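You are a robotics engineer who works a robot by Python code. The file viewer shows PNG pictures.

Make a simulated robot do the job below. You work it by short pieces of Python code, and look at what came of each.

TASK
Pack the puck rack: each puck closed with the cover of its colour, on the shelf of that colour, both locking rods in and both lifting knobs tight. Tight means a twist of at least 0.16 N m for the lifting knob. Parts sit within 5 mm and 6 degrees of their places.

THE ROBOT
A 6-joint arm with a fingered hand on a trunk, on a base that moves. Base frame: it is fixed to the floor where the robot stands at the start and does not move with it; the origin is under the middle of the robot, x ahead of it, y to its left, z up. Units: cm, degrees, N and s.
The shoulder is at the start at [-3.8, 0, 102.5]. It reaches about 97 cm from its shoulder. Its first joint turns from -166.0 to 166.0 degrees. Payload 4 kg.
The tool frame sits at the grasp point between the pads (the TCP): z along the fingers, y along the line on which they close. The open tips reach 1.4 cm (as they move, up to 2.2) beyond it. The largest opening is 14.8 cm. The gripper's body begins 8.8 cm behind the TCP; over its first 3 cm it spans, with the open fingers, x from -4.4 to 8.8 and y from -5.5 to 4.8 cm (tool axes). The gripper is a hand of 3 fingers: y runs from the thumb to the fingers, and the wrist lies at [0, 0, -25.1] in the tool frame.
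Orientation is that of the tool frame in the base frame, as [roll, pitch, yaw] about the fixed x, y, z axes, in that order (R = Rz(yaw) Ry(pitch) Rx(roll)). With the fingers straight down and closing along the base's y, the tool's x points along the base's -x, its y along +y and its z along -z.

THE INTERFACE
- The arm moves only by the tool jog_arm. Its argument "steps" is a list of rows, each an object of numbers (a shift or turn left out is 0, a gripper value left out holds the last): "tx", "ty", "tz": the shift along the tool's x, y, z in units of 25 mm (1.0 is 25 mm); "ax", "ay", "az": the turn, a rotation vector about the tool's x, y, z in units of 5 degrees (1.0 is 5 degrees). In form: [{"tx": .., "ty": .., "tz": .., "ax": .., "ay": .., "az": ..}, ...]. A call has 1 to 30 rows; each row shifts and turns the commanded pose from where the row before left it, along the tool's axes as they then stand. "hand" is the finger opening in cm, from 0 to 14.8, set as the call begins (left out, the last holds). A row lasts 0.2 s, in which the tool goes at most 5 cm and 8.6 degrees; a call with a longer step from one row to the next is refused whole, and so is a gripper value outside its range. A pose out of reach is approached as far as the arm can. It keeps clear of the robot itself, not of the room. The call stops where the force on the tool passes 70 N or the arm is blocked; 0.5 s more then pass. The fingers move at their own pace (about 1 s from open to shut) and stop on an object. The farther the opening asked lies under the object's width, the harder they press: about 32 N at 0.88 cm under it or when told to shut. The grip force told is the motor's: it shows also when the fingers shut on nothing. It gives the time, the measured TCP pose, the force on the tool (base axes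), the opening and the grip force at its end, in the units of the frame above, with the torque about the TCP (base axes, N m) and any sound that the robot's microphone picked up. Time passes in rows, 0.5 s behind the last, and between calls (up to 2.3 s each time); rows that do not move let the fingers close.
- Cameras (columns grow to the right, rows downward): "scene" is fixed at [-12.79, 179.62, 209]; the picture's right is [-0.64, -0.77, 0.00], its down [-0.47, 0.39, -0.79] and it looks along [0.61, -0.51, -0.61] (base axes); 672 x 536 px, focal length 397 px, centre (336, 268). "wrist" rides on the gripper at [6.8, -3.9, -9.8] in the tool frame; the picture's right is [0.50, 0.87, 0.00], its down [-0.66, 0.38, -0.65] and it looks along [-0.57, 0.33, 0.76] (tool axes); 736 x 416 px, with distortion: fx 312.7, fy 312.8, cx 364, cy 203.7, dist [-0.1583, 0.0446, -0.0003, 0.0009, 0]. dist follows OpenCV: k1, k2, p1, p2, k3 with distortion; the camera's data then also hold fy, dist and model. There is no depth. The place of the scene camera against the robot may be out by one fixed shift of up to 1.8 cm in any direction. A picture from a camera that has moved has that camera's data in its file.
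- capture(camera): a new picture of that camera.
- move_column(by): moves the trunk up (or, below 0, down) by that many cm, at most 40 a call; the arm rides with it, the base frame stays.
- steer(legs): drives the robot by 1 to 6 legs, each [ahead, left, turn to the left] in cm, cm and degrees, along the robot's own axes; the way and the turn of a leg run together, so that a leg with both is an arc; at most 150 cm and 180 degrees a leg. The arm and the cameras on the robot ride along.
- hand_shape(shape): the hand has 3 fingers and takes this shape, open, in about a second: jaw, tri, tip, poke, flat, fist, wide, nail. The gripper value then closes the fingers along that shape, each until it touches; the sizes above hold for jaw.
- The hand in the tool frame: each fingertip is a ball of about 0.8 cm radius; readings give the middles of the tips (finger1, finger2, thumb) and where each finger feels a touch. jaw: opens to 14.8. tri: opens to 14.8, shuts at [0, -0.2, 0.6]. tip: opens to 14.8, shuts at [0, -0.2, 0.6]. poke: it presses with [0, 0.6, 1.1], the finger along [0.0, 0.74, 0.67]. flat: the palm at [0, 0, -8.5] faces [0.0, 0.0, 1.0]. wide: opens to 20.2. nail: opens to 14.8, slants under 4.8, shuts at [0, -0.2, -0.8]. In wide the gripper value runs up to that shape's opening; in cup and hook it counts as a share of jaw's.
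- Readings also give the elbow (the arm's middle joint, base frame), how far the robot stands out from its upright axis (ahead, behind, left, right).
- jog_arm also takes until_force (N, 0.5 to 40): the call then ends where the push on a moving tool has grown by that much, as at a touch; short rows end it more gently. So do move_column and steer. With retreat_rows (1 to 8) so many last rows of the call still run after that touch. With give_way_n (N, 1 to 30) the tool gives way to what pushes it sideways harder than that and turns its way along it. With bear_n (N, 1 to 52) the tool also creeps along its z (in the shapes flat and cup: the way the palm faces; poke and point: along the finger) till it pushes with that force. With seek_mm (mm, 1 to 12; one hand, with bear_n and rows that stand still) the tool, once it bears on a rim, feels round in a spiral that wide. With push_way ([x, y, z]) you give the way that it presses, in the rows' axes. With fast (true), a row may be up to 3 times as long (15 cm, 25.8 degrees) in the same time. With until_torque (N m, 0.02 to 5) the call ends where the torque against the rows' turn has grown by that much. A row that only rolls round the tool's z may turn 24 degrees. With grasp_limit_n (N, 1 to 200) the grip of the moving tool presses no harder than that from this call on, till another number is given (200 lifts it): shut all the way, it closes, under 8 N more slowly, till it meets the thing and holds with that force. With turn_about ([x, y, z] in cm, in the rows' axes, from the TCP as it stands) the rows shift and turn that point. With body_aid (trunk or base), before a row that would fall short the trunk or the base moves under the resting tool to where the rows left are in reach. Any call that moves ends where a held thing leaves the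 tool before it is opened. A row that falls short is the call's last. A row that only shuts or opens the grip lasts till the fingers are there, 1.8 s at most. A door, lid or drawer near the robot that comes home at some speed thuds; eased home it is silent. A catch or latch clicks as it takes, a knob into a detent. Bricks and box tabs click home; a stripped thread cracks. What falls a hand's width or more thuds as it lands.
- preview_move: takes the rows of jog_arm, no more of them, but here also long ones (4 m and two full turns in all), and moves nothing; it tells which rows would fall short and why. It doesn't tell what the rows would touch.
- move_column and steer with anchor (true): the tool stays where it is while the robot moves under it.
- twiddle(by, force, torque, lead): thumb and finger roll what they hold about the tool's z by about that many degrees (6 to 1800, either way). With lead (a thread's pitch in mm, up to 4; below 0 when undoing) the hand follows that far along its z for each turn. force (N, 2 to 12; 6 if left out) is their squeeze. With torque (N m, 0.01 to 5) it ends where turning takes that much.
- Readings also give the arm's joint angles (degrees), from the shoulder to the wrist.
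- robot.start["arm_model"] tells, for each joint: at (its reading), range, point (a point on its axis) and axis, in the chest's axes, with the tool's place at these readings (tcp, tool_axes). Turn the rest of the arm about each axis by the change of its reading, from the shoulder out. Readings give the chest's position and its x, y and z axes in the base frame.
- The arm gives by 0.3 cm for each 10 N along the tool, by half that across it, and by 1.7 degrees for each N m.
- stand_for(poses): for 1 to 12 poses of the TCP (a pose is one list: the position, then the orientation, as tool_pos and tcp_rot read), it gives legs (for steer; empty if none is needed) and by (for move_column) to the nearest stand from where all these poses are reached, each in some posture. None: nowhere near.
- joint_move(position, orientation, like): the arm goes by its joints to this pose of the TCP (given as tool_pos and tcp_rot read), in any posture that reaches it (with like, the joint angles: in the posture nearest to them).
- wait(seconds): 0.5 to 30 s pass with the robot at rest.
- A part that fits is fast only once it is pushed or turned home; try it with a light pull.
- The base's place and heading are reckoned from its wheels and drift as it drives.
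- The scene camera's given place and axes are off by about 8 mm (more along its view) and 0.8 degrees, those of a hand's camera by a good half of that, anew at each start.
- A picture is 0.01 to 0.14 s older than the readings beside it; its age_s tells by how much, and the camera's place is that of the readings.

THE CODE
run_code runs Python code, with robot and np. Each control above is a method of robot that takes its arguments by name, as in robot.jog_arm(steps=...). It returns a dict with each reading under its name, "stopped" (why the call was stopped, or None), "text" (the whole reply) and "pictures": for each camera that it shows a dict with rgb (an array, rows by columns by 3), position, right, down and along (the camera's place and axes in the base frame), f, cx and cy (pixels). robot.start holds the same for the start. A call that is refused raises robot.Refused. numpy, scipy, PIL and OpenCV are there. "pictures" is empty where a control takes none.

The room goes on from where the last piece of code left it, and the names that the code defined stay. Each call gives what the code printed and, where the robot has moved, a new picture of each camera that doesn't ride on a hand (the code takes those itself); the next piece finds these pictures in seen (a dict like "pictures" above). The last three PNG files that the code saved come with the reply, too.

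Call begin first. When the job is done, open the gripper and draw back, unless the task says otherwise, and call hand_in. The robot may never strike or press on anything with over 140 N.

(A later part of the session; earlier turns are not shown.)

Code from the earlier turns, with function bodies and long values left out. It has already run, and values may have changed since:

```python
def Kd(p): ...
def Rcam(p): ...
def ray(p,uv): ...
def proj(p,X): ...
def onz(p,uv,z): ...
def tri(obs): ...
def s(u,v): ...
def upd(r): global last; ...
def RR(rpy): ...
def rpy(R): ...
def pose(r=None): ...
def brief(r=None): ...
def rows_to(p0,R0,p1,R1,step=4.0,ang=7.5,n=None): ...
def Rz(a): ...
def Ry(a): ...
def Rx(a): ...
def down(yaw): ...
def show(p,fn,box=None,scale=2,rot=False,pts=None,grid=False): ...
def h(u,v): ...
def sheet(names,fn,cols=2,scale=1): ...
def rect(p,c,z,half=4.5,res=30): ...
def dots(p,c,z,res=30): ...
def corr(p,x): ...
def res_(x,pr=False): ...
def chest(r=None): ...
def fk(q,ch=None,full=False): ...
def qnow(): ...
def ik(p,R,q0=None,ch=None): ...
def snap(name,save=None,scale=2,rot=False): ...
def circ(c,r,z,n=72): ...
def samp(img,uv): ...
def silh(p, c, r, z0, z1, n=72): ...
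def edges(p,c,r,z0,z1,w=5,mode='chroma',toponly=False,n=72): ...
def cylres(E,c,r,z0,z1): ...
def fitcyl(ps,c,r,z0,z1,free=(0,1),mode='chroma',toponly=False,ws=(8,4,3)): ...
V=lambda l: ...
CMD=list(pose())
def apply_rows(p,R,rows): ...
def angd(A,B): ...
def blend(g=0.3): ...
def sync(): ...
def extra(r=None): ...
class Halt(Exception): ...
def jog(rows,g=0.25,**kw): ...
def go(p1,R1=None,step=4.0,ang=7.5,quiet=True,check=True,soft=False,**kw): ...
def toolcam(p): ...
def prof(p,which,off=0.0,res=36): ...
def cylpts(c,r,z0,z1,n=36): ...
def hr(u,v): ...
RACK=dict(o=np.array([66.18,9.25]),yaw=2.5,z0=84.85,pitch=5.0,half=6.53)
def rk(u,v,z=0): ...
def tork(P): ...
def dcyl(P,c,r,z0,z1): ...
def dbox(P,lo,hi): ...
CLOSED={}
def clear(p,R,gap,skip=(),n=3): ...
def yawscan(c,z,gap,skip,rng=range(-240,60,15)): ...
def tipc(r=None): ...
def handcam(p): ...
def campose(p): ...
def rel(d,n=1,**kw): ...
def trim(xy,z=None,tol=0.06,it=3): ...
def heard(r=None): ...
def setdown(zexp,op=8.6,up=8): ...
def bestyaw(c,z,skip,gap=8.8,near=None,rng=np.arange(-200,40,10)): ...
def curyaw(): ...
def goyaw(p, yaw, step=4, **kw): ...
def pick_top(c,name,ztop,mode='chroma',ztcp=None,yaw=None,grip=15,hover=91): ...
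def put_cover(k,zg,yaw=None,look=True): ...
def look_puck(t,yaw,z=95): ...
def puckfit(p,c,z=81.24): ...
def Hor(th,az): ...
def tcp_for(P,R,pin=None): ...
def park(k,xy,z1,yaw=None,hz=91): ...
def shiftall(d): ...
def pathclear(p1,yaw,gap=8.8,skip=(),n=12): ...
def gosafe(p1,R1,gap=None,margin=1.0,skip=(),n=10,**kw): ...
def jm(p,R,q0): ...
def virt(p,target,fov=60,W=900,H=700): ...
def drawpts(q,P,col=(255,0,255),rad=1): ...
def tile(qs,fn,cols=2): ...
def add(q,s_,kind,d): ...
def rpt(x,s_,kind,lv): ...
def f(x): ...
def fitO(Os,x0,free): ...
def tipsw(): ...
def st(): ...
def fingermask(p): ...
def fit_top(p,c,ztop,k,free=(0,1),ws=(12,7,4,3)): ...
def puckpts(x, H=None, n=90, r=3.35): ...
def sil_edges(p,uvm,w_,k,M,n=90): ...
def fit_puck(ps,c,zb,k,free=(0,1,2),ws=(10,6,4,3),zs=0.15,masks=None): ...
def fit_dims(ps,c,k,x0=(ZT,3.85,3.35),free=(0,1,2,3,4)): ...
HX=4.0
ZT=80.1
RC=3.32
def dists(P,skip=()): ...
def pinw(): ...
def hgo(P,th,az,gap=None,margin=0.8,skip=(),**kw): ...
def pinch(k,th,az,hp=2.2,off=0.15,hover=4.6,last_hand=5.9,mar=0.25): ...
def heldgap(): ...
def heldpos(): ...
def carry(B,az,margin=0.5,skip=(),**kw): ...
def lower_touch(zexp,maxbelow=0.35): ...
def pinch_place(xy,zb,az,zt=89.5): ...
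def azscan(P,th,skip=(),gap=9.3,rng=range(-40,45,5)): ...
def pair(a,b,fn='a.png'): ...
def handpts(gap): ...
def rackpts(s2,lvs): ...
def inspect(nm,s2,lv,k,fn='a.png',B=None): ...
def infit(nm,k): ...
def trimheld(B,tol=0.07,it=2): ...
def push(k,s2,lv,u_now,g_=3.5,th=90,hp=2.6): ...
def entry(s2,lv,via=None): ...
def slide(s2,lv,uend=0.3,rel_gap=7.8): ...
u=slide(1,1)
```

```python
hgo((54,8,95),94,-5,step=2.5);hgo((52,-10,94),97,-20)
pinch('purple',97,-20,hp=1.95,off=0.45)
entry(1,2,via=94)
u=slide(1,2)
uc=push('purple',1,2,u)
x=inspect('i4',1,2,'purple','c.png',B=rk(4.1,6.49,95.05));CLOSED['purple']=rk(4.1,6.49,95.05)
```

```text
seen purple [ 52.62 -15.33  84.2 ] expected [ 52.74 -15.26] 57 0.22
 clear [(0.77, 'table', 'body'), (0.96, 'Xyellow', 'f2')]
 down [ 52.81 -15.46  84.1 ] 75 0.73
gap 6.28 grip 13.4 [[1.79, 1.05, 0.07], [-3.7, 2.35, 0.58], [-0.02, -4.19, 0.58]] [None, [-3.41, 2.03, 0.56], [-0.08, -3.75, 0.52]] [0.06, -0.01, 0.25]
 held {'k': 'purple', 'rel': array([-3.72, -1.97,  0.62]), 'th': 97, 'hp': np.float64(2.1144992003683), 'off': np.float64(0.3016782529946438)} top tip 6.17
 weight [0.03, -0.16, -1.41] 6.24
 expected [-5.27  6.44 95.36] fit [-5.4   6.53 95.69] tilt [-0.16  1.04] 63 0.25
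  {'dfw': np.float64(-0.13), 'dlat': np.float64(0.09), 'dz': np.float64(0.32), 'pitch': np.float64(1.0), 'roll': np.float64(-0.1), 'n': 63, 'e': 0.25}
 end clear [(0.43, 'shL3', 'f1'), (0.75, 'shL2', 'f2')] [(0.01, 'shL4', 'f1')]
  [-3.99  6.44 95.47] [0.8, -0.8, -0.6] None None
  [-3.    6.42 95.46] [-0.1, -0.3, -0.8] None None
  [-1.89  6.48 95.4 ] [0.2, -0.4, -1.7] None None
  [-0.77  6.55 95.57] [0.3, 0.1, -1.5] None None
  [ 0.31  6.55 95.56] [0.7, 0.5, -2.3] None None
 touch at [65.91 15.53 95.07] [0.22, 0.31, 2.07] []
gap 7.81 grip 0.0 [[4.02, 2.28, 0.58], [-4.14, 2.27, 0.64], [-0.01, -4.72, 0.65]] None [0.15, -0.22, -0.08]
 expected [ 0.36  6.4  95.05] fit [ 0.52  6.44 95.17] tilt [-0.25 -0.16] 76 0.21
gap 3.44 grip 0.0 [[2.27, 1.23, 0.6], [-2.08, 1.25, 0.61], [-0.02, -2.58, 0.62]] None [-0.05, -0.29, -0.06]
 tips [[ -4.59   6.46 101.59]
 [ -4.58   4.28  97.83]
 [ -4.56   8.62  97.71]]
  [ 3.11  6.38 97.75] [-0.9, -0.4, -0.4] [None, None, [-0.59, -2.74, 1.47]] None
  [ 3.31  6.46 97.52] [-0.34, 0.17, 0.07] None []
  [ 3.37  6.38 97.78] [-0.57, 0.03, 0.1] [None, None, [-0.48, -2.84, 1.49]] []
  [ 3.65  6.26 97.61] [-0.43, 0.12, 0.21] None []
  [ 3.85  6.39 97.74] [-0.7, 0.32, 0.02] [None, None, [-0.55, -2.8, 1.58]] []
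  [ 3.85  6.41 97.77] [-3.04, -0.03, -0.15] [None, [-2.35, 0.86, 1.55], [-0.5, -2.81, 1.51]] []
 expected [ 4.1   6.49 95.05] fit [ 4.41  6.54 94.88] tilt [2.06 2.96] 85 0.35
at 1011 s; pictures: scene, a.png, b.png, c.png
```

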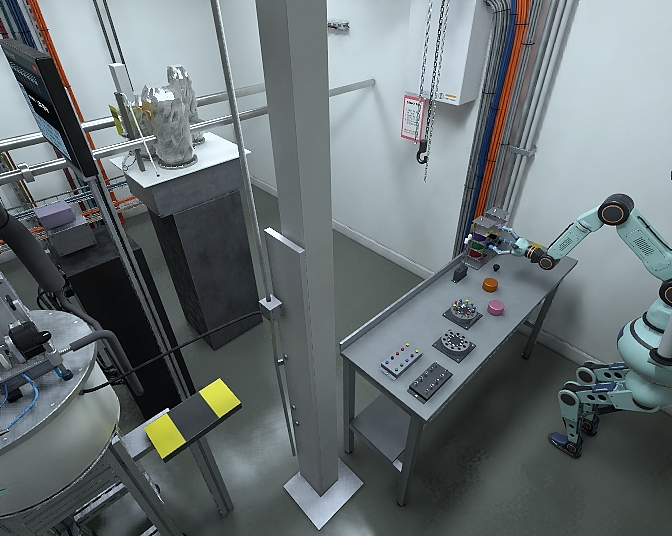

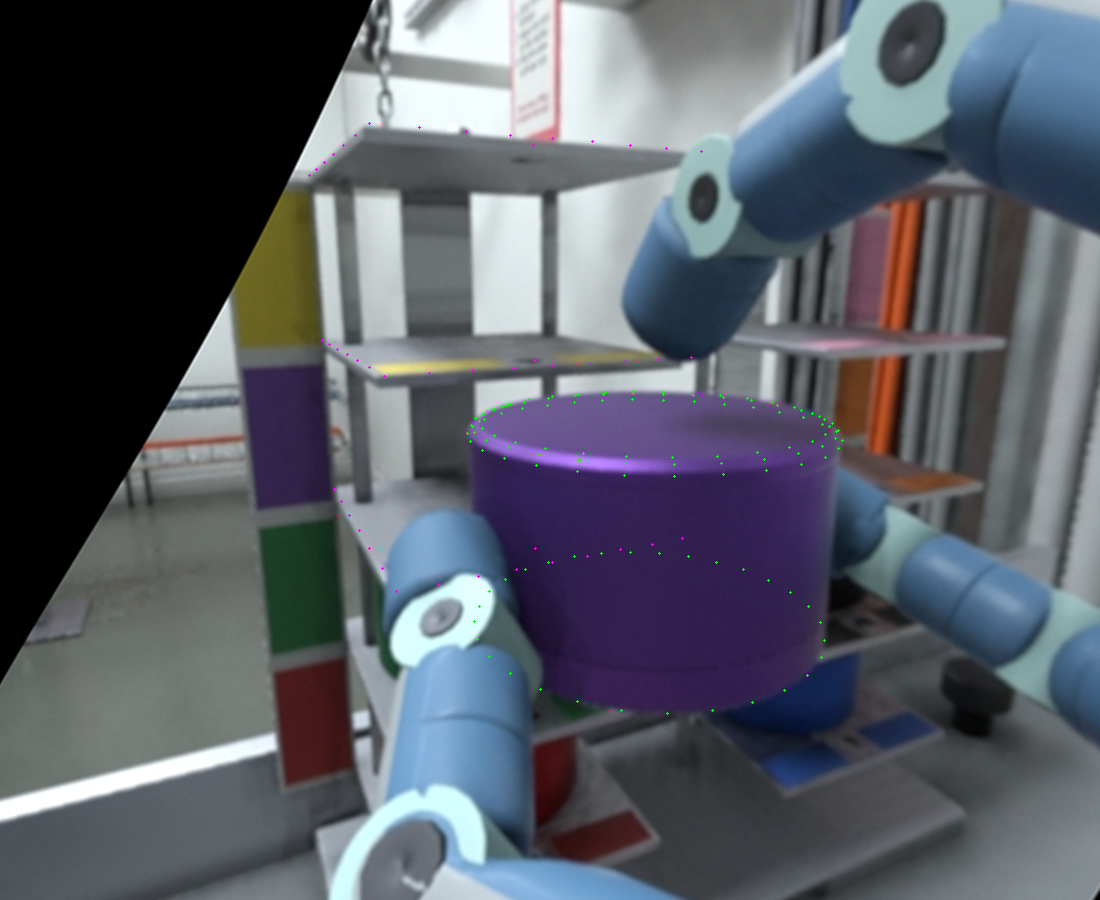

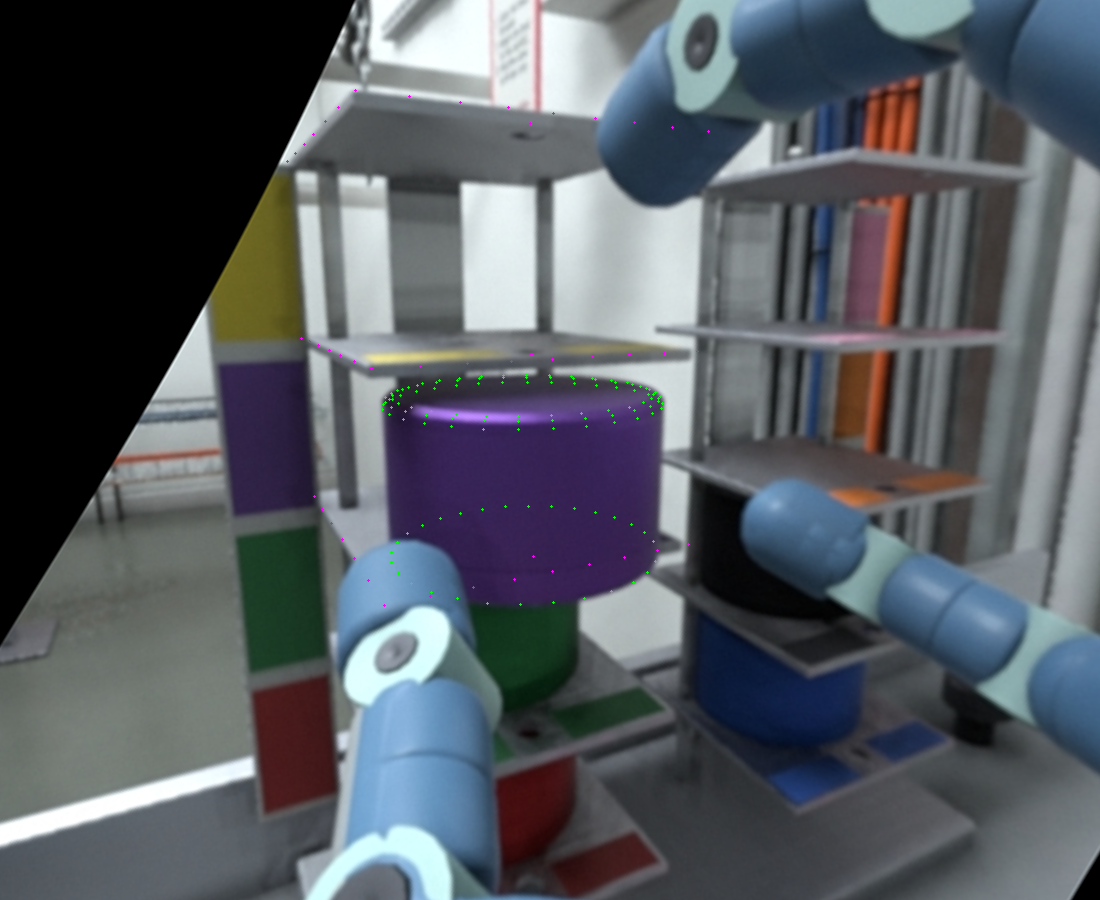

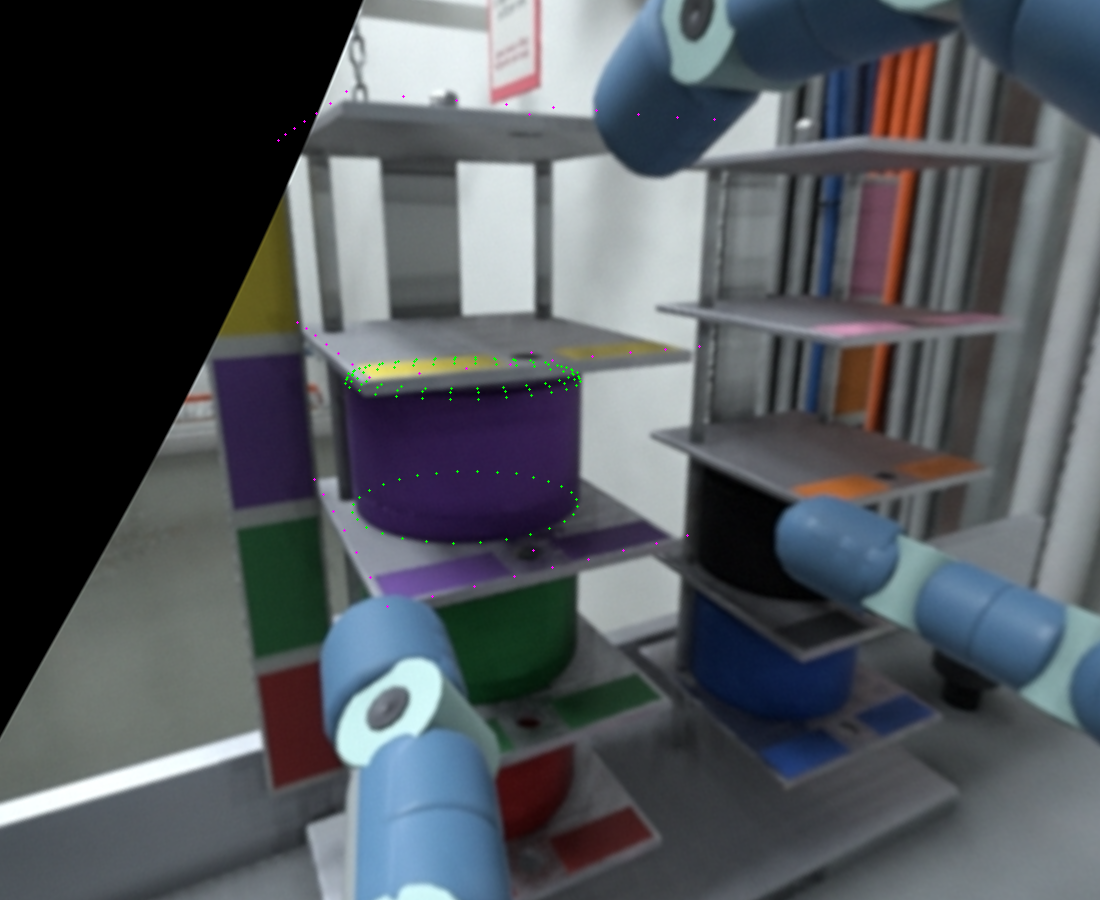

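```python
hgo((54,20,94),84,10,step=2.5)
pinch('orange',82,15)
p=pinch_place(CLOSED['yellow'][:2],ZT+HX,-20,zt=86.3)
pinch('orange',97,-20,hp=1.95,off=0.5)
entry(-1,2,via=94)
u=slide(-1,2)
uc=push('orange',-1,2,u)
x=inspect('i4',-1,2,'orange','c.png',B=rk(4.1,-6.49,95.05));CLOSED['orange']=rk(4.1,-6.49,95.05)
```

```text
seen orange [52.24 28.91 80.04] expected [52.2 28.8] 62 0.26
 clear [(0.61, 'table', 'f2'), (4.8, 'Xpink', 't')]
 down [52.12 28.88 80.1 ] 72 0.25
gap 6.35 grip 14.1 [[1.72, 1.02, 0.12], [-3.59, 2.42, 0.52], [0.03, -4.3, 0.62]] [None, [-3.41, 2.01, 0.62], [-0.13, -3.86, 0.45]] [0.15, 0.12, 0.11]
 held {'k': 'orange', 'rel': array([-3.79, -2.1 ,  1.06]), 'th': 82, 'hp': np.float64(2.367425768166342), 'off': np.float64(0.15154876953834687)} top tip 6.4
 weight [-0.03, -0.16, -1.64] 6.37
 touch at [ 52.37 -15.55  83.86] [0.18, 0.71, 0.79] []
 released []
 placed [ 52.34 -15.59  84.26] 67 0.24
 seen orange [ 52.37 -15.66  84.32] expected [ 52.37 -15.55] 56 0.25
 clear [(0.83, 'table', 'body'), (1.08, 'Xyellow', 't')]
 down [ 52.46 -15.71  84.1 ] 77 1.47
gap 6.36 grip 13.9 [[1.83, 1.12, 0.05], [-3.49, 2.42, 0.57], [0.03, -4.33, 0.65]] [None, [-3.29, 1.89, 0.58], [-0.23, -3.96, 0.6]] [0.06, 0.08, 0.07]
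 held {'k': 'orange', 'rel': array([-3.7 , -2.1 ,  0.86]), 'th': 97, 'hp': np.float64(2.2325276938791063), 'off': np.float64(0.526931857997002)} top tip 6.26
 weight [0.06, 0.2, -1.53] 6.3
 expected [-5.26 -6.56 95.54] fit [-5.17 -6.51 95.81] tilt [-0.16  2.55] 63 0.23
  {'dfw': np.float64(0.1), 'dlat': np.float64(0.05), 'dz': np.float64(0.27), 'pitch': np.float64(2.6), 'roll': np.float64(-0.0), 'n': 63, 'e': 0.23}
 end clear [(0.45, 'shR3', 'f1'), (0.88, 'shR2', 'f2')] [(0.28, 'shR4', 'f1')]
  [-3.93 -6.47 95.54] [0.3, -1.2, -1.1] None None
  [-2.71 -6.49 95.52] [0.1, 0.4, -1.7] None None
  [-1.83 -6.62 95.41] [0.0, -0.3, -2.3] None None
  [-0.77 -6.77 95.41] [0.3, 0.5, -1.1] None None
  [ 0.1  -6.64 95.58] [-0.3, 0.1, -2.2] None None
 touch at [66.37  2.46 94.97] [-0.1, 0.45, 0.33] []
gap 7.83 grip 0.1 [[3.93, 2.22, 0.49], [-4.25, 2.43, 0.5], [-0.07, -4.72, 0.63]] None [0.08, -0.05, 0.07]
 expected [ 0.22 -6.7  95.05] fit [ 0.25 -6.87 95.18] tilt [-0.63 -0.59] 71 0.28
gap 3.51 grip 0.0 [[2.2, 1.29, 0.59], [-2.2, 1.31, 0.52], [0.02, -2.7, 0.61]] None [-0.05, -0.03, -0.04]
 tips [[ -4.96  -6.52 101.47]
 [ -5.01  -8.73  97.67]
 [ -4.95  -4.15  97.59]]
  [ 3.14 -6.48 97.79] [-0.2, -0.8, 0.5] [None, None, [-0.32, -2.41, 1.35]] None
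  [ 3.3  -6.33 97.68] [-0.47, 0.11, 0.31] None []
  [ 3.6  -6.39 97.74] [-0.35, -0.36, -0.01] None []
  [ 3.65 -6.44 97.77] [-1.13, -0.44, -0.01] [None, [-2.47, 0.9, 1.53], None] []
  [ 3.82 -6.49 97.78] [-3.16, -1.41, 0.3] [None, [-2.42, 0.94, 1.47], [-0.41, -2.67, 1.39]] []
 expected [ 4.1  -6.49 95.05] fit [ 4.49 -6.63 94.94] tilt [0.55 2.73] 87 0.38
at 1093 s; pictures: scene, a.png, b.png, c.png
```

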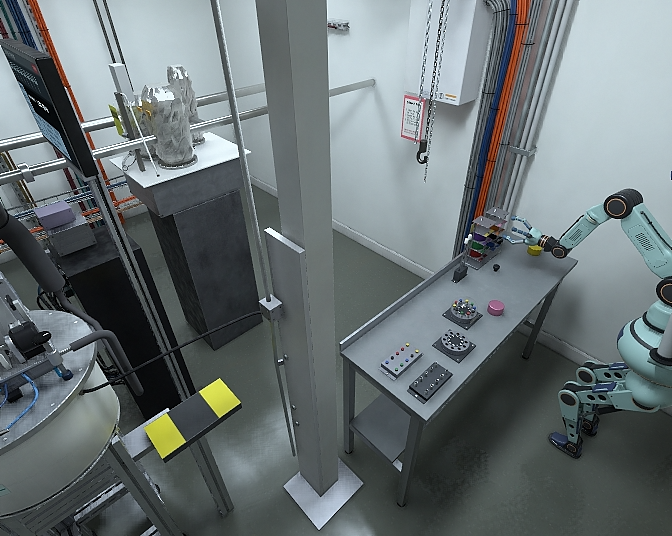

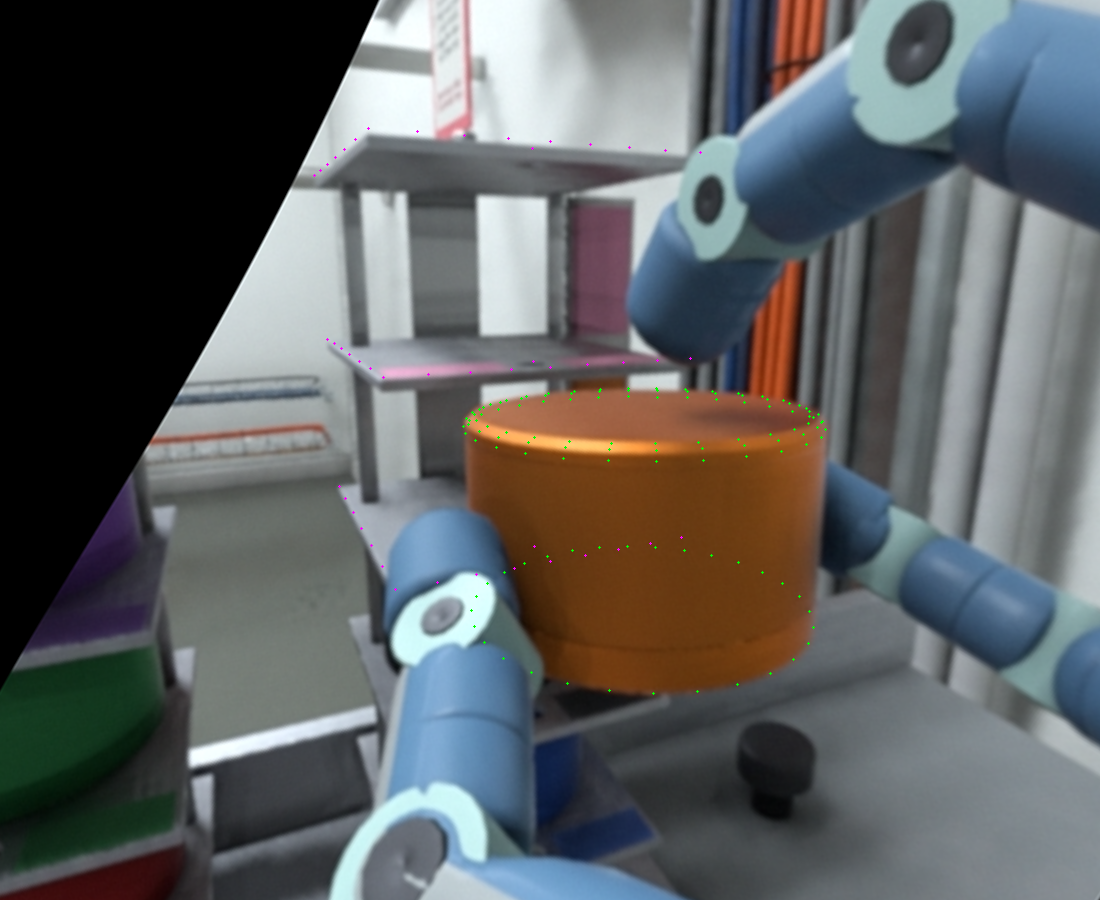

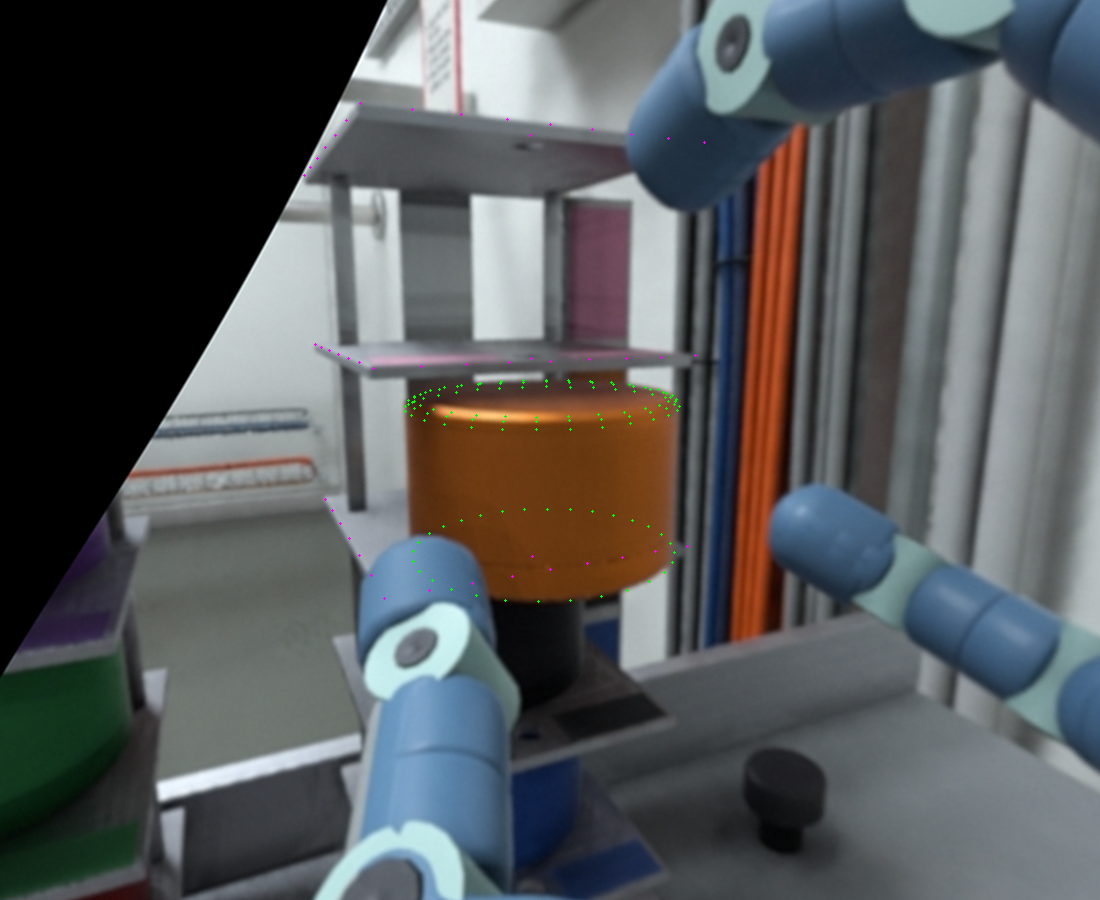

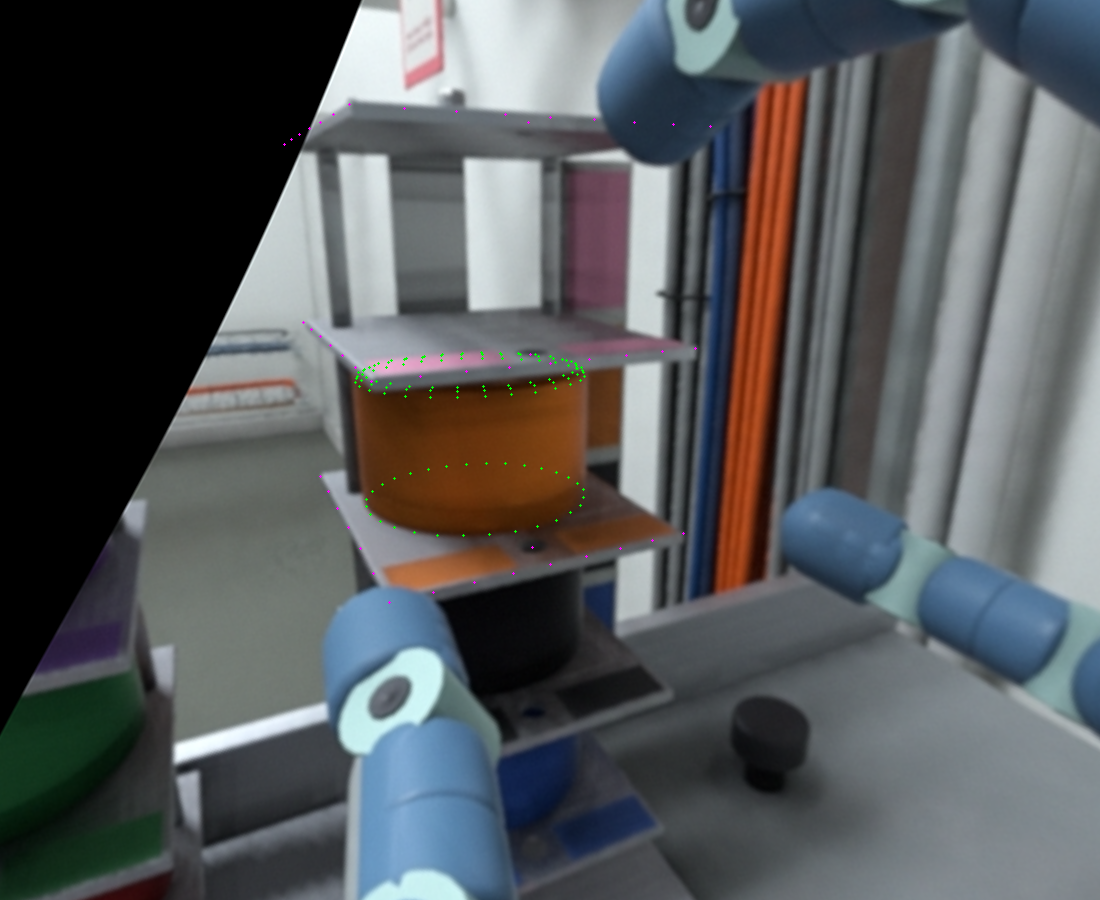

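```python
hgo((53,-6,95),84,-10,step=2.5)
pinch('yellow',82,-20,hp=2.25,off=0.25)
entry(1,3,via=98)
u=slide(1,3,uend=1.0,rel_gap=8.2)
uc=push('yellow',1,3,u)
x=inspect('i4',1,3,'yellow','c.png',B=rk(4.1,6.49,100.05));CLOSED['yellow']=rk(4.1,6.49,100.05)
```

```text
seen yellow [ 52.6  -15.54  80.07] expected [ 52.44 -15.51] 66 0.25
 clear [(0.66, 'table', 'f2'), (12.38, 'rbase', 't')]
 down [ 52.58 -15.42  80.1 ] 73 0.24
gap 6.26 grip 13.9 [[1.78, 0.86, 0.04], [-3.78, 2.39, 0.59], [0.01, -4.34, 0.62]] [None, [-3.37, 1.94, 0.72], [-0.19, -3.85, 0.71]] [-0.02, -0.02, 0.01]
 held {'k': 'yellow', 'rel': array([-3.82, -2.1 ,  1.15]), 'th': 82, 'hp': np.float64(2.2951279798702444), 'off': np.float64(0.2186849430278279)} top tip 6.42
 weight [-0.06, -0.12, -1.72] 6.24
 expected [ -5.32   6.58 100.41] fit [ -5.18   6.38 100.46] tilt [0.08 0.39] 58 0.22
  {'dfw': np.float64(0.14), 'dlat': np.float64(-0.2), 'dz': np.float64(0.05), 'pitch': np.float64(0.4), 'roll': np.float64(0.1), 'n': 58, 'e': 0.22}
 end clear [(0.58, 'shL4', 'f1'), (1.51, 'shL3', 'f2')] [(1.03, 'shL3', 'f2')]
  [ -4.04   6.55 100.5 ] [0.4, -0.5, -1.2] None None
  [ -2.89   6.59 100.49] [-0.7, -0.3, -0.7] None None
  [ -2.05   6.57 100.56] [-0.9, -0.6, -0.8] None None
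  [ -1.03   6.58 100.48] [0.0, -0.1, -1.1] None None
  [ -0.01   6.58 100.43] [-0.1, 0.7, -1.4] None None
  [  0.83   6.41 100.45] [0.0, -0.6, -1.8] None None
 touch at [ 66.55  15.55 100.11] [0.3, 0.15, 1.04] []
gap 8.23 grip 0.1 [[4.19, 2.42, 0.62], [-4.16, 2.54, 0.65], [0.01, -4.86, 0.65]] None [-0.14, 0.07, -0.12]
 expected [  0.99   6.49 100.05] fit [ 1.6   6.17 99.73] tilt [-0.78  3.32] 77 0.49
gap 3.56 grip 0.0 [[2.23, 1.19, 0.65], [-2.11, 1.3, 0.58], [-0.06, -2.49, 0.59]] None [-0.05, -0.11, -0.17]
 tips [[ -3.62   6.69 106.44]
 [ -3.72   4.42 102.74]
 [ -3.7    8.73 102.62]]
  [  3.33   6.53 102.63] [-0.5, -0.5, -0.9] [None, [-2.28, 0.8, 1.43], None] None
  [  3.52   6.58 102.62] [-0.16, 0.07, 0.02] None []
  [  3.7    6.51 102.66] [-0.5, 0.16, 0.01] None []
  [  3.79   6.58 102.64] [-0.79, -0.32, 0.09] [None, [-2.44, 0.95, 1.52], [-0.51, -2.82, 1.53]] []
  [  4.09   6.51 102.7 ] [-3.23, -1.44, -0.18] [None, [-2.41, 0.95, 1.59], [-0.54, -2.87, 1.54]] []
 expected [  4.1    6.49 100.05] fit [ 4.61  6.54 99.76] tilt [1.28 7.7 ] 90 0.6
at 1151 s; pictures: scene, a.png, b.png, c.png
```

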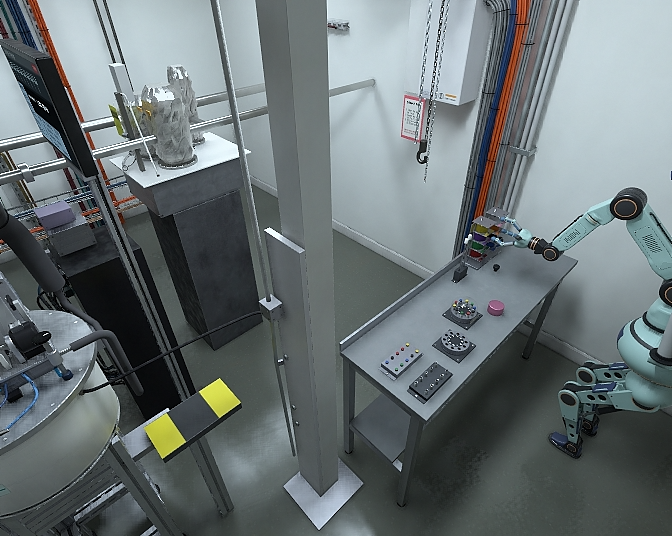

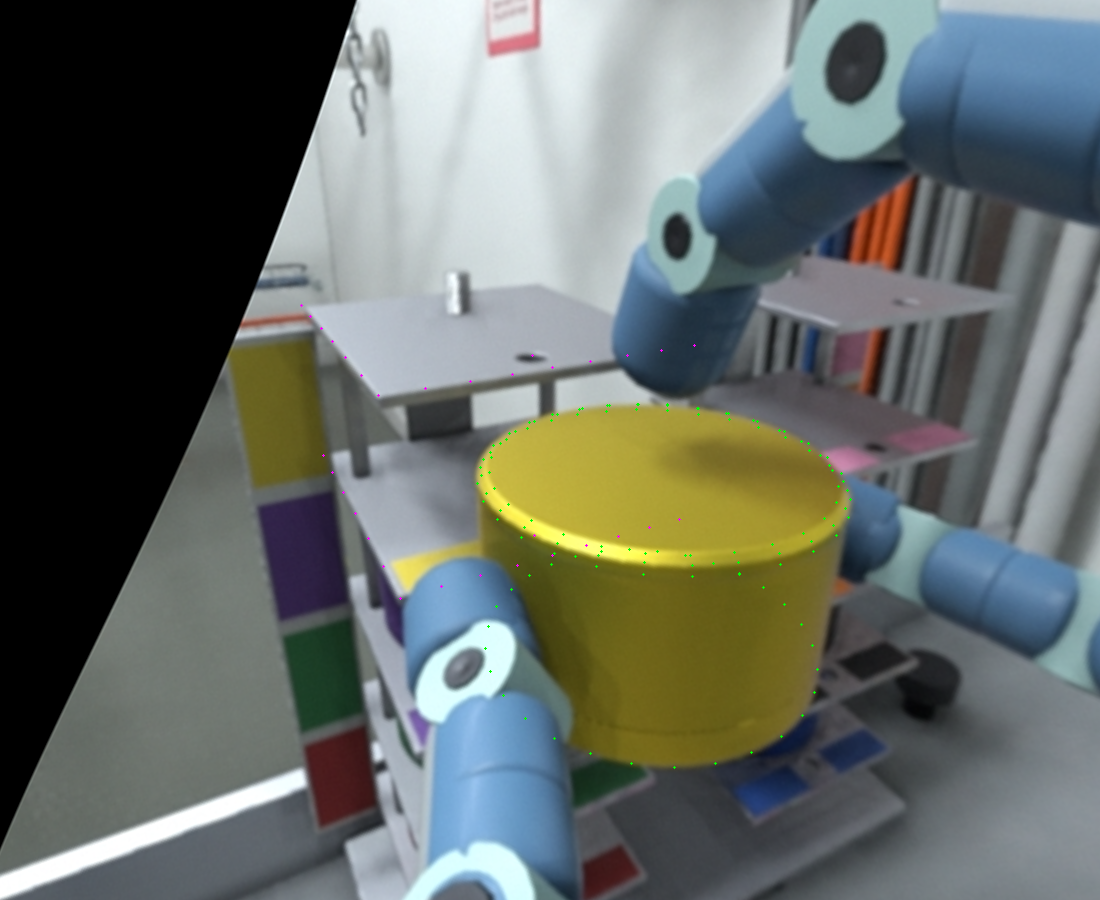

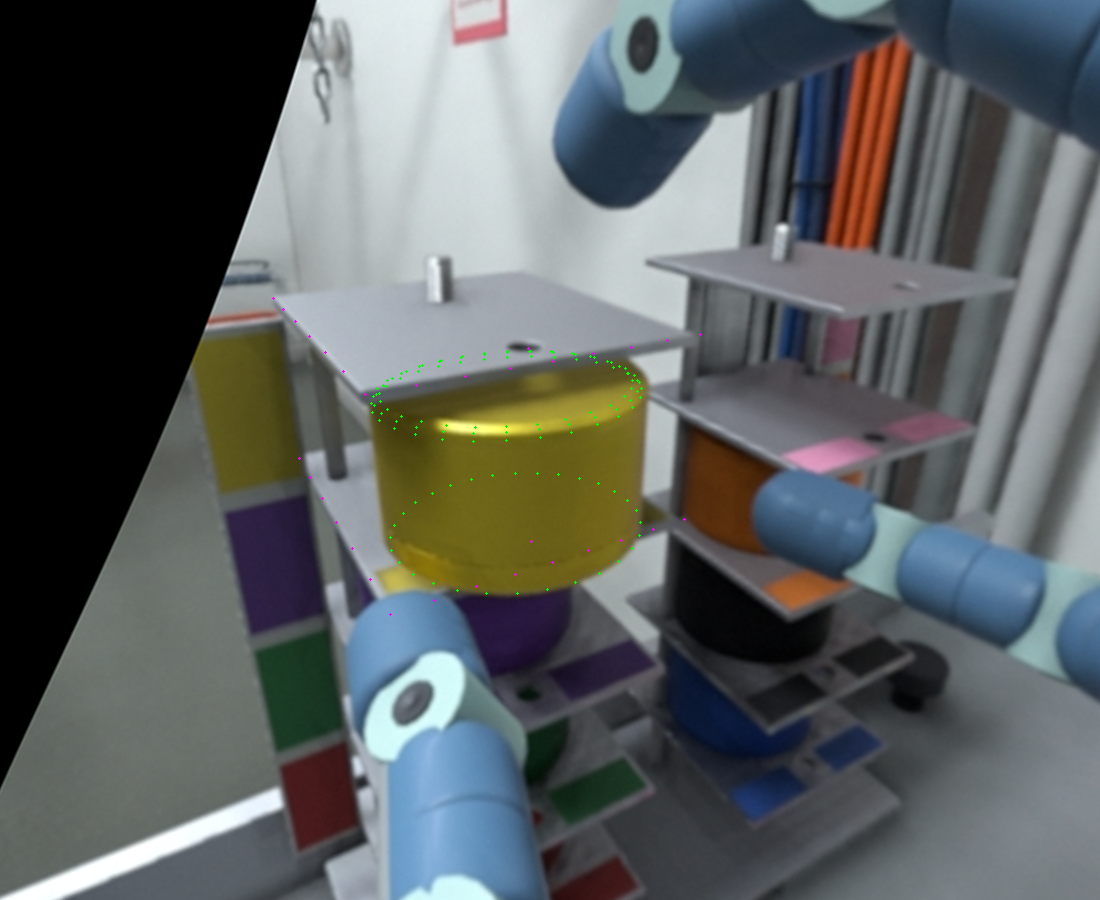

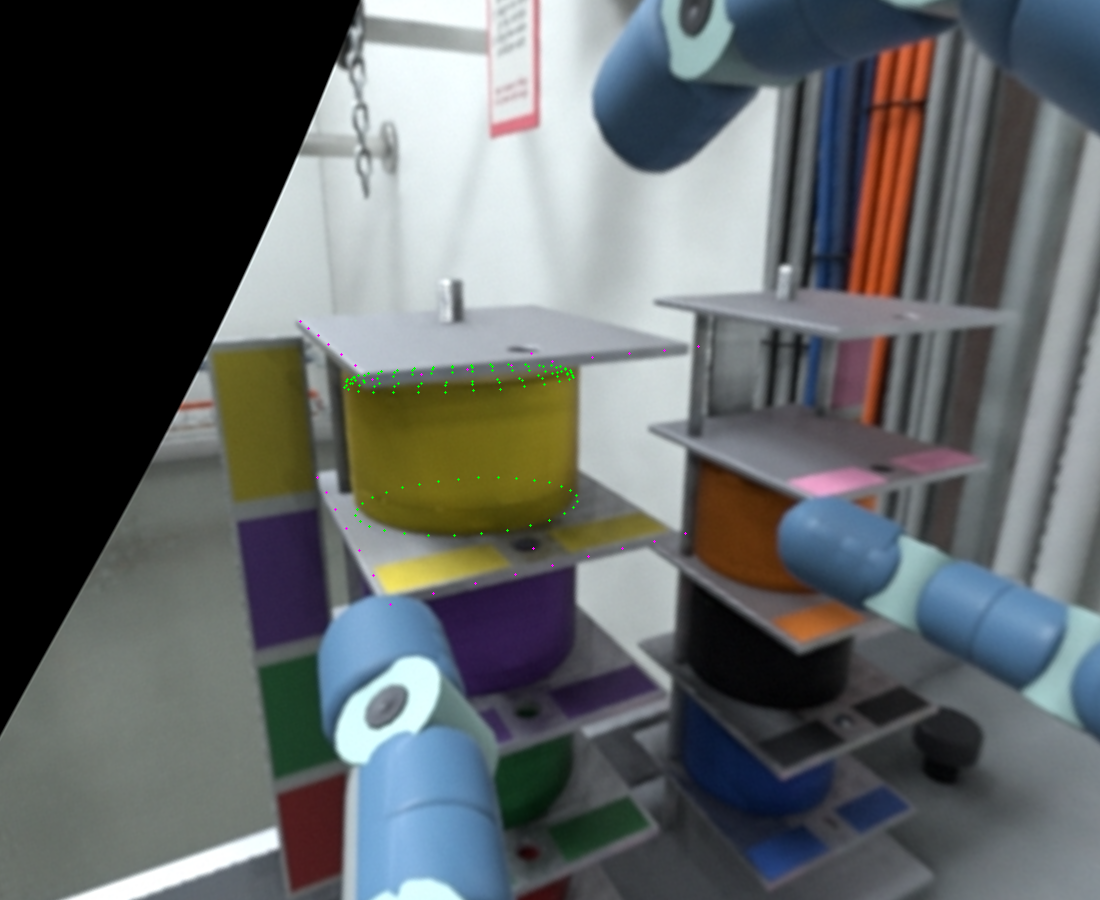

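```python
hgo((52,22,96),84,10,step=2.5);hgo((43,38,92),82,15)
pinch('pink',82,15,hp=2.25,off=0.25)
gosafe(CMD[0]+[0,0,6],CMD[1].copy(),gap=heldgap(),margin=0.2,step=2.5)
carry((48,24,94),10,step=3)
entry(-1,3,via=99)
u=slide(-1,3,uend=1.0,rel_gap=8.2)
uc=push('pink',-1,3,u)
x=inspect('i4',-1,3,'pink','c.png',B=rk(4.1,-6.49,100.05));CLOSED['pink']=rk(4.1,-6.49,100.05)
```

```text
seen pink [41.56 41.14 80.08] expected [41.39 41.15] 66 0.25
 clear [(0.66, 'table', 'f2'), (3.04, 'carAp', 't')]
 down [41.75 41.13 80.1 ] 75 0.72
gap 6.29 grip 13.5 [[1.89, 0.95, 0.11], [-3.58, 2.58, 0.69], [0.05, -4.2, 0.55]] [None, [-3.39, 1.95, 0.61], [-0.19, -3.74, 0.6]] [0.11, 0.09, 0.09]
 held {'k': 'pink', 'rel': array([-3.66, -1.9 ,  1.2 ]), 'th': 82, 'hp': np.float64(2.2477423082182213), 'off': np.float64(0.2648080158376974)} top tip 6.33
 weight [-0.32, -0.07, -1.55] 6.29
 expected [ -5.3   -6.38 100.51] fit [ -5.13  -6.46 100.57] tilt [-0.32  1.13] 62 0.26
  {'dfw': np.float64(0.17), 'dlat': np.float64(-0.08), 'dz': np.float64(0.06), 'pitch': np.float64(1.1), 'roll': np.float64(-0.3), 'n': 62, 'e': 0.26}
 end clear [(0.83, 'shR4', 'f1'), (1.23, 'shR3', 'f2')] [(0.76, 'shR3', 'f2')]
  [ -3.84  -6.38 100.42] [-0.3, 0.2, -1.8] None None
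  [ -2.85  -6.37 100.58] [-1.1, 0.1, -1.9] None None
  [ -1.92  -6.51 100.37] [0.3, 0.3, -2.2] None None
  [ -0.89  -6.43 100.51] [-0.3, -0.2, -0.4] None None
  [ -0.16  -6.41 100.53] [0.3, 0.0, -0.9] None None
  [  1.15  -6.44 100.44] [-0.5, -0.9, -1.3] None None
 touch at [ 67.31   2.84 100.16] [-0.15, 0.8, 1.09] []
gap 8.18 grip 0.1 [[4.2, 2.36, 0.59], [-4.19, 2.5, 0.62], [0.04, -4.99, 0.63]] None [-0.24, 0.17, -0.14]
 expected [  1.18  -6.48 100.05] fit [ 1.34 -6.48 99.91] tilt [-0.8   1.85] 72 0.41
gap 3.51 grip 0.1 [[2.2, 1.18, 0.5], [-2.24, 1.24, 0.59], [-0.01, -2.5, 0.58]] None [-0.12, 0.02, -0.05]
 tips [[ -4.    -6.36 106.65]
 [ -3.89  -8.64 102.84]
 [ -3.92  -4.29 102.89]]
  [  3.25  -6.51 102.86] [-0.3, -0.7, 0.3] [None, [-2.49, 0.8, 1.5], [-0.35, -2.46, 1.39]] None
  [  3.55  -6.35 102.82] [-0.41, -0.26, 0.18] [None, [-2.46, 0.77, 1.48], None] []
  [  3.69  -6.54 102.71] [-0.9, -1.44, -0.09] [None, [-2.48, 0.91, 1.61], None] []
  [  3.86  -6.65 102.72] [-2.4, -1.04, 0.34] [None, [-2.4, 0.89, 1.48], [-0.38, -2.63, 1.42]] []
 expected [  4.1   -6.49 100.05] fit [ 4.09 -6.39 99.85] tilt [-0.86  9.74] 89 0.63
at 1209 s; pictures: scene, a.png, b.png, c.png
```

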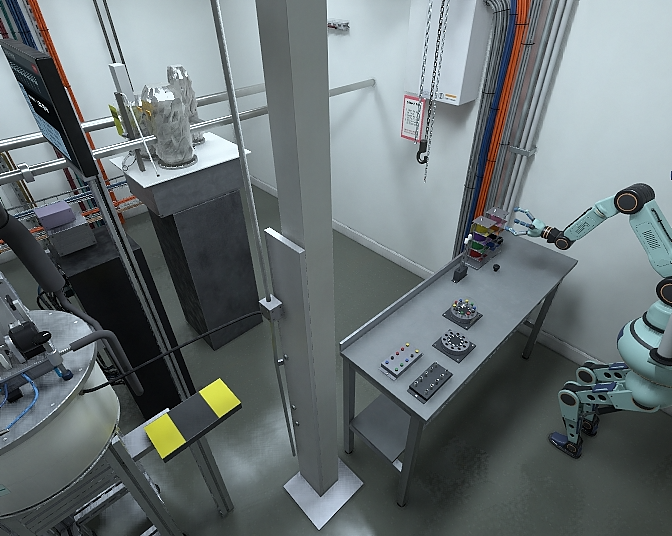

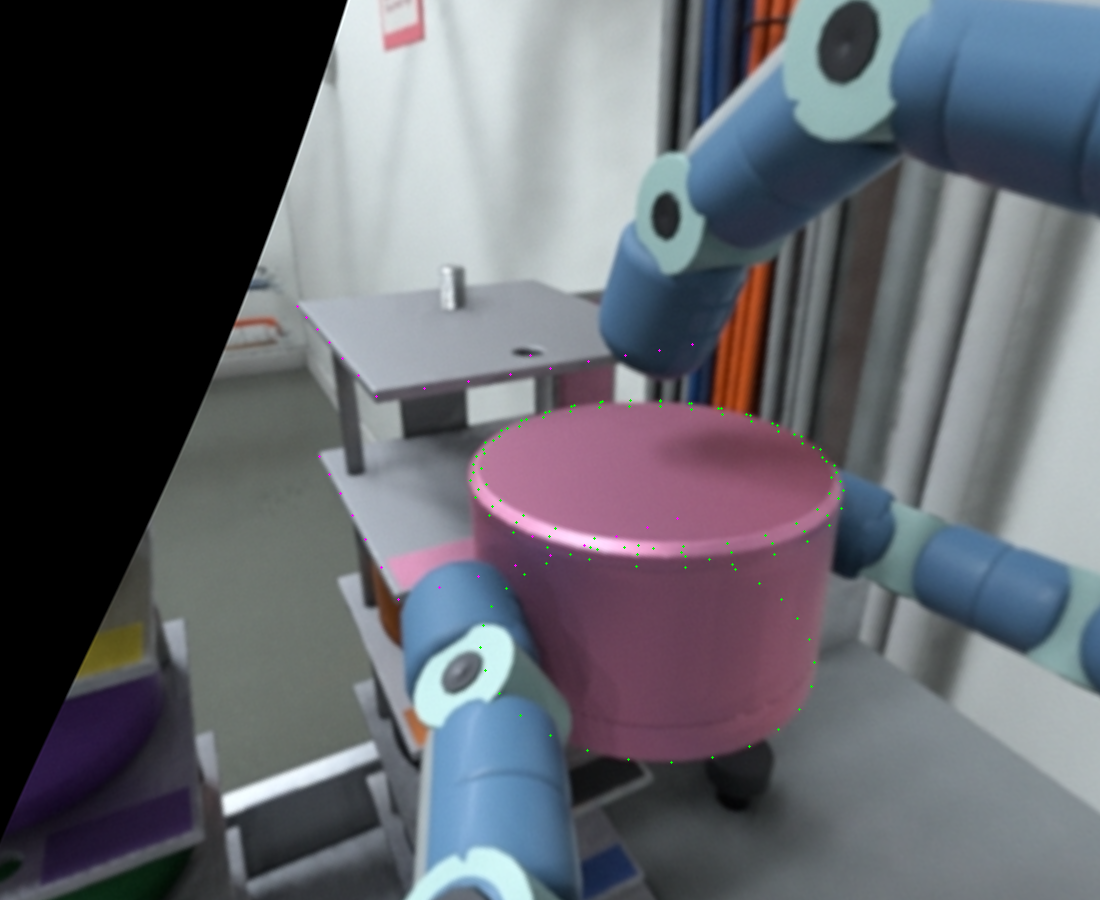

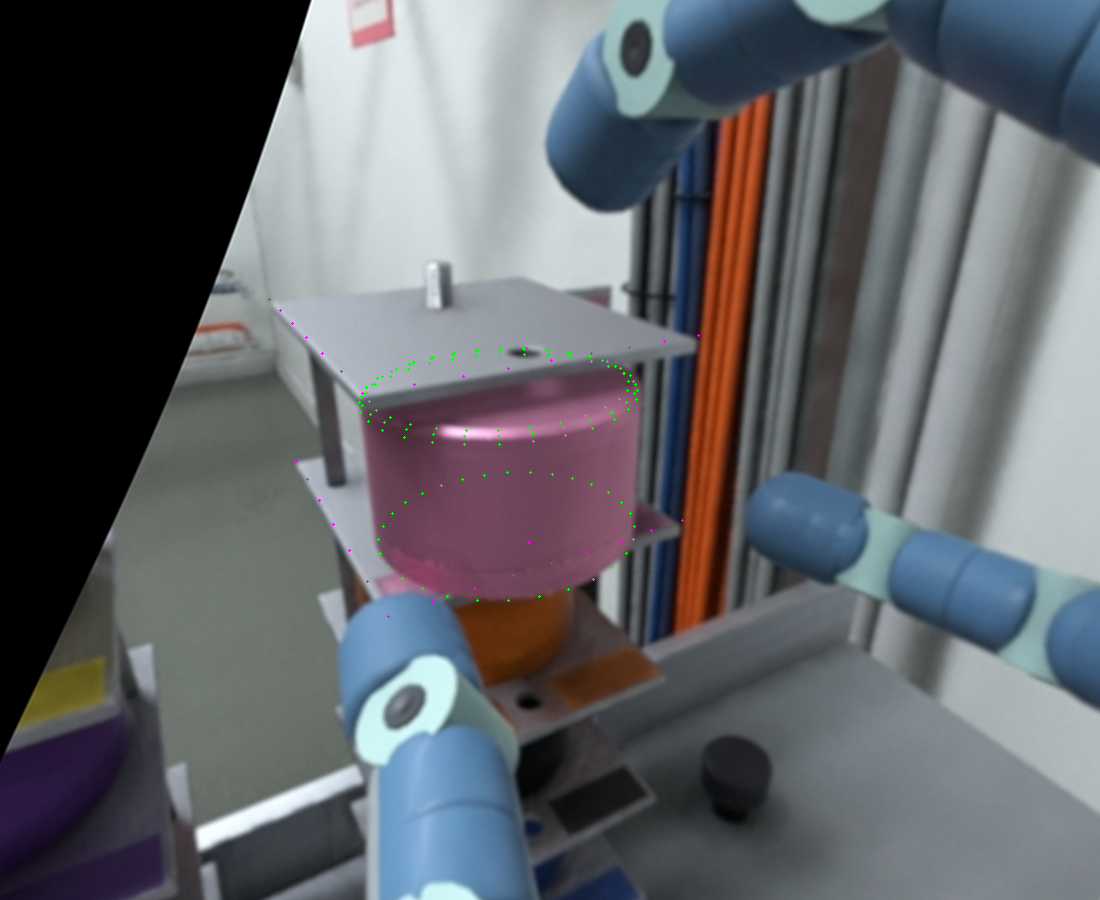

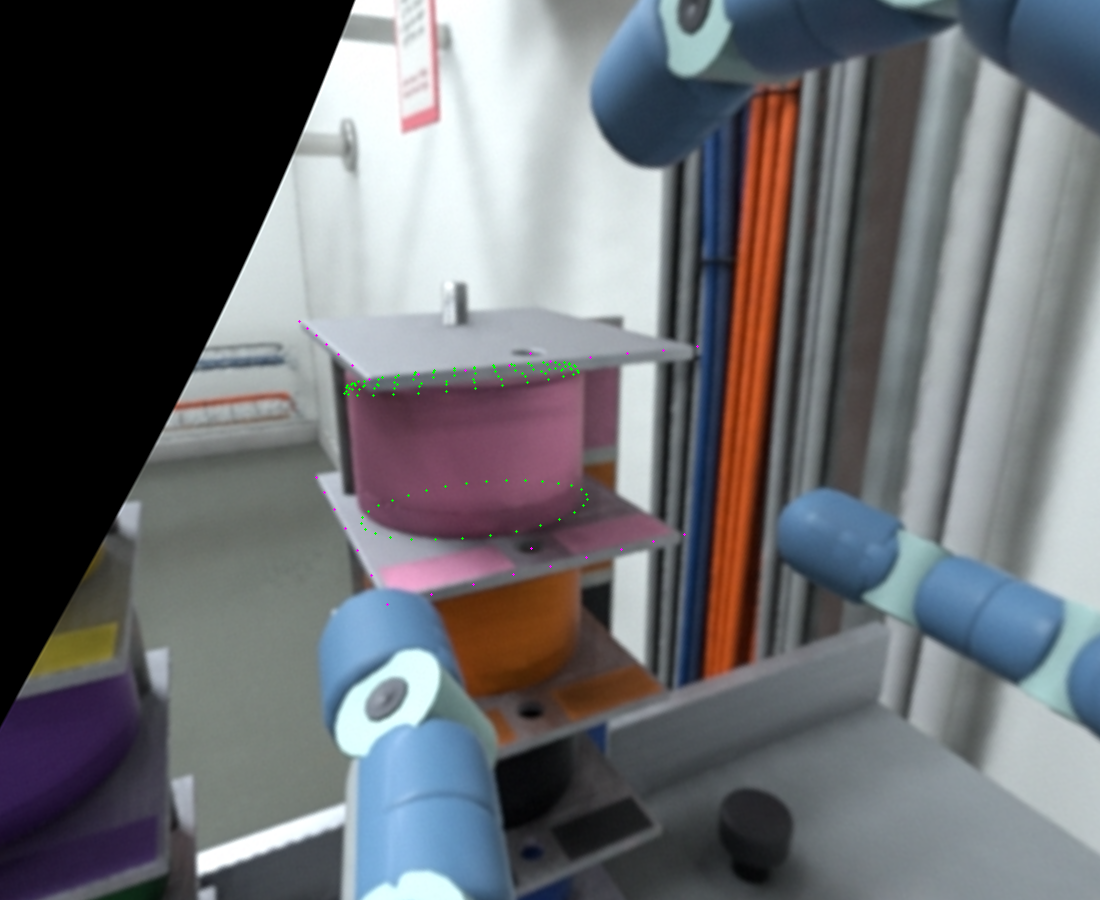

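```python
jog([{}]*5,hand=13)
qs_=[]
for i,(P,az,s2,z) in enumerate([((57,0,97),25,-1,97),((57,0,89.5),25,-1,88),((57,12,89.5),25,1,88),((57,12,97),25,1,97)]):
    hgo(P,84,az,step=2.5);upd(robot.wait(seconds=0.5));p=snap('v%d'%i);print(tork(p['position']))
    q=virt(p,rk(1,s2*6.49,z),fov=45,W=760,H=860)
    for lv in range(4):
        c_=rk(4.1,s2*6.49);drawpts(q,circ(c_,RC,RACK['z0']+5*lv+0.05,36),(0,255,0))
    drawpts(q,rackpts(s2,range(5)));qs_.append(q)
tile(qs_,'a.png')
```

```text
[[-20.61  -5.68 104.25]]
[[-20.71  -5.65  96.95]]
[[-20.     6.12  97.11]]
[[-20.08   6.31 104.4 ]]
at 1218 s; pictures: scene, a.png
```

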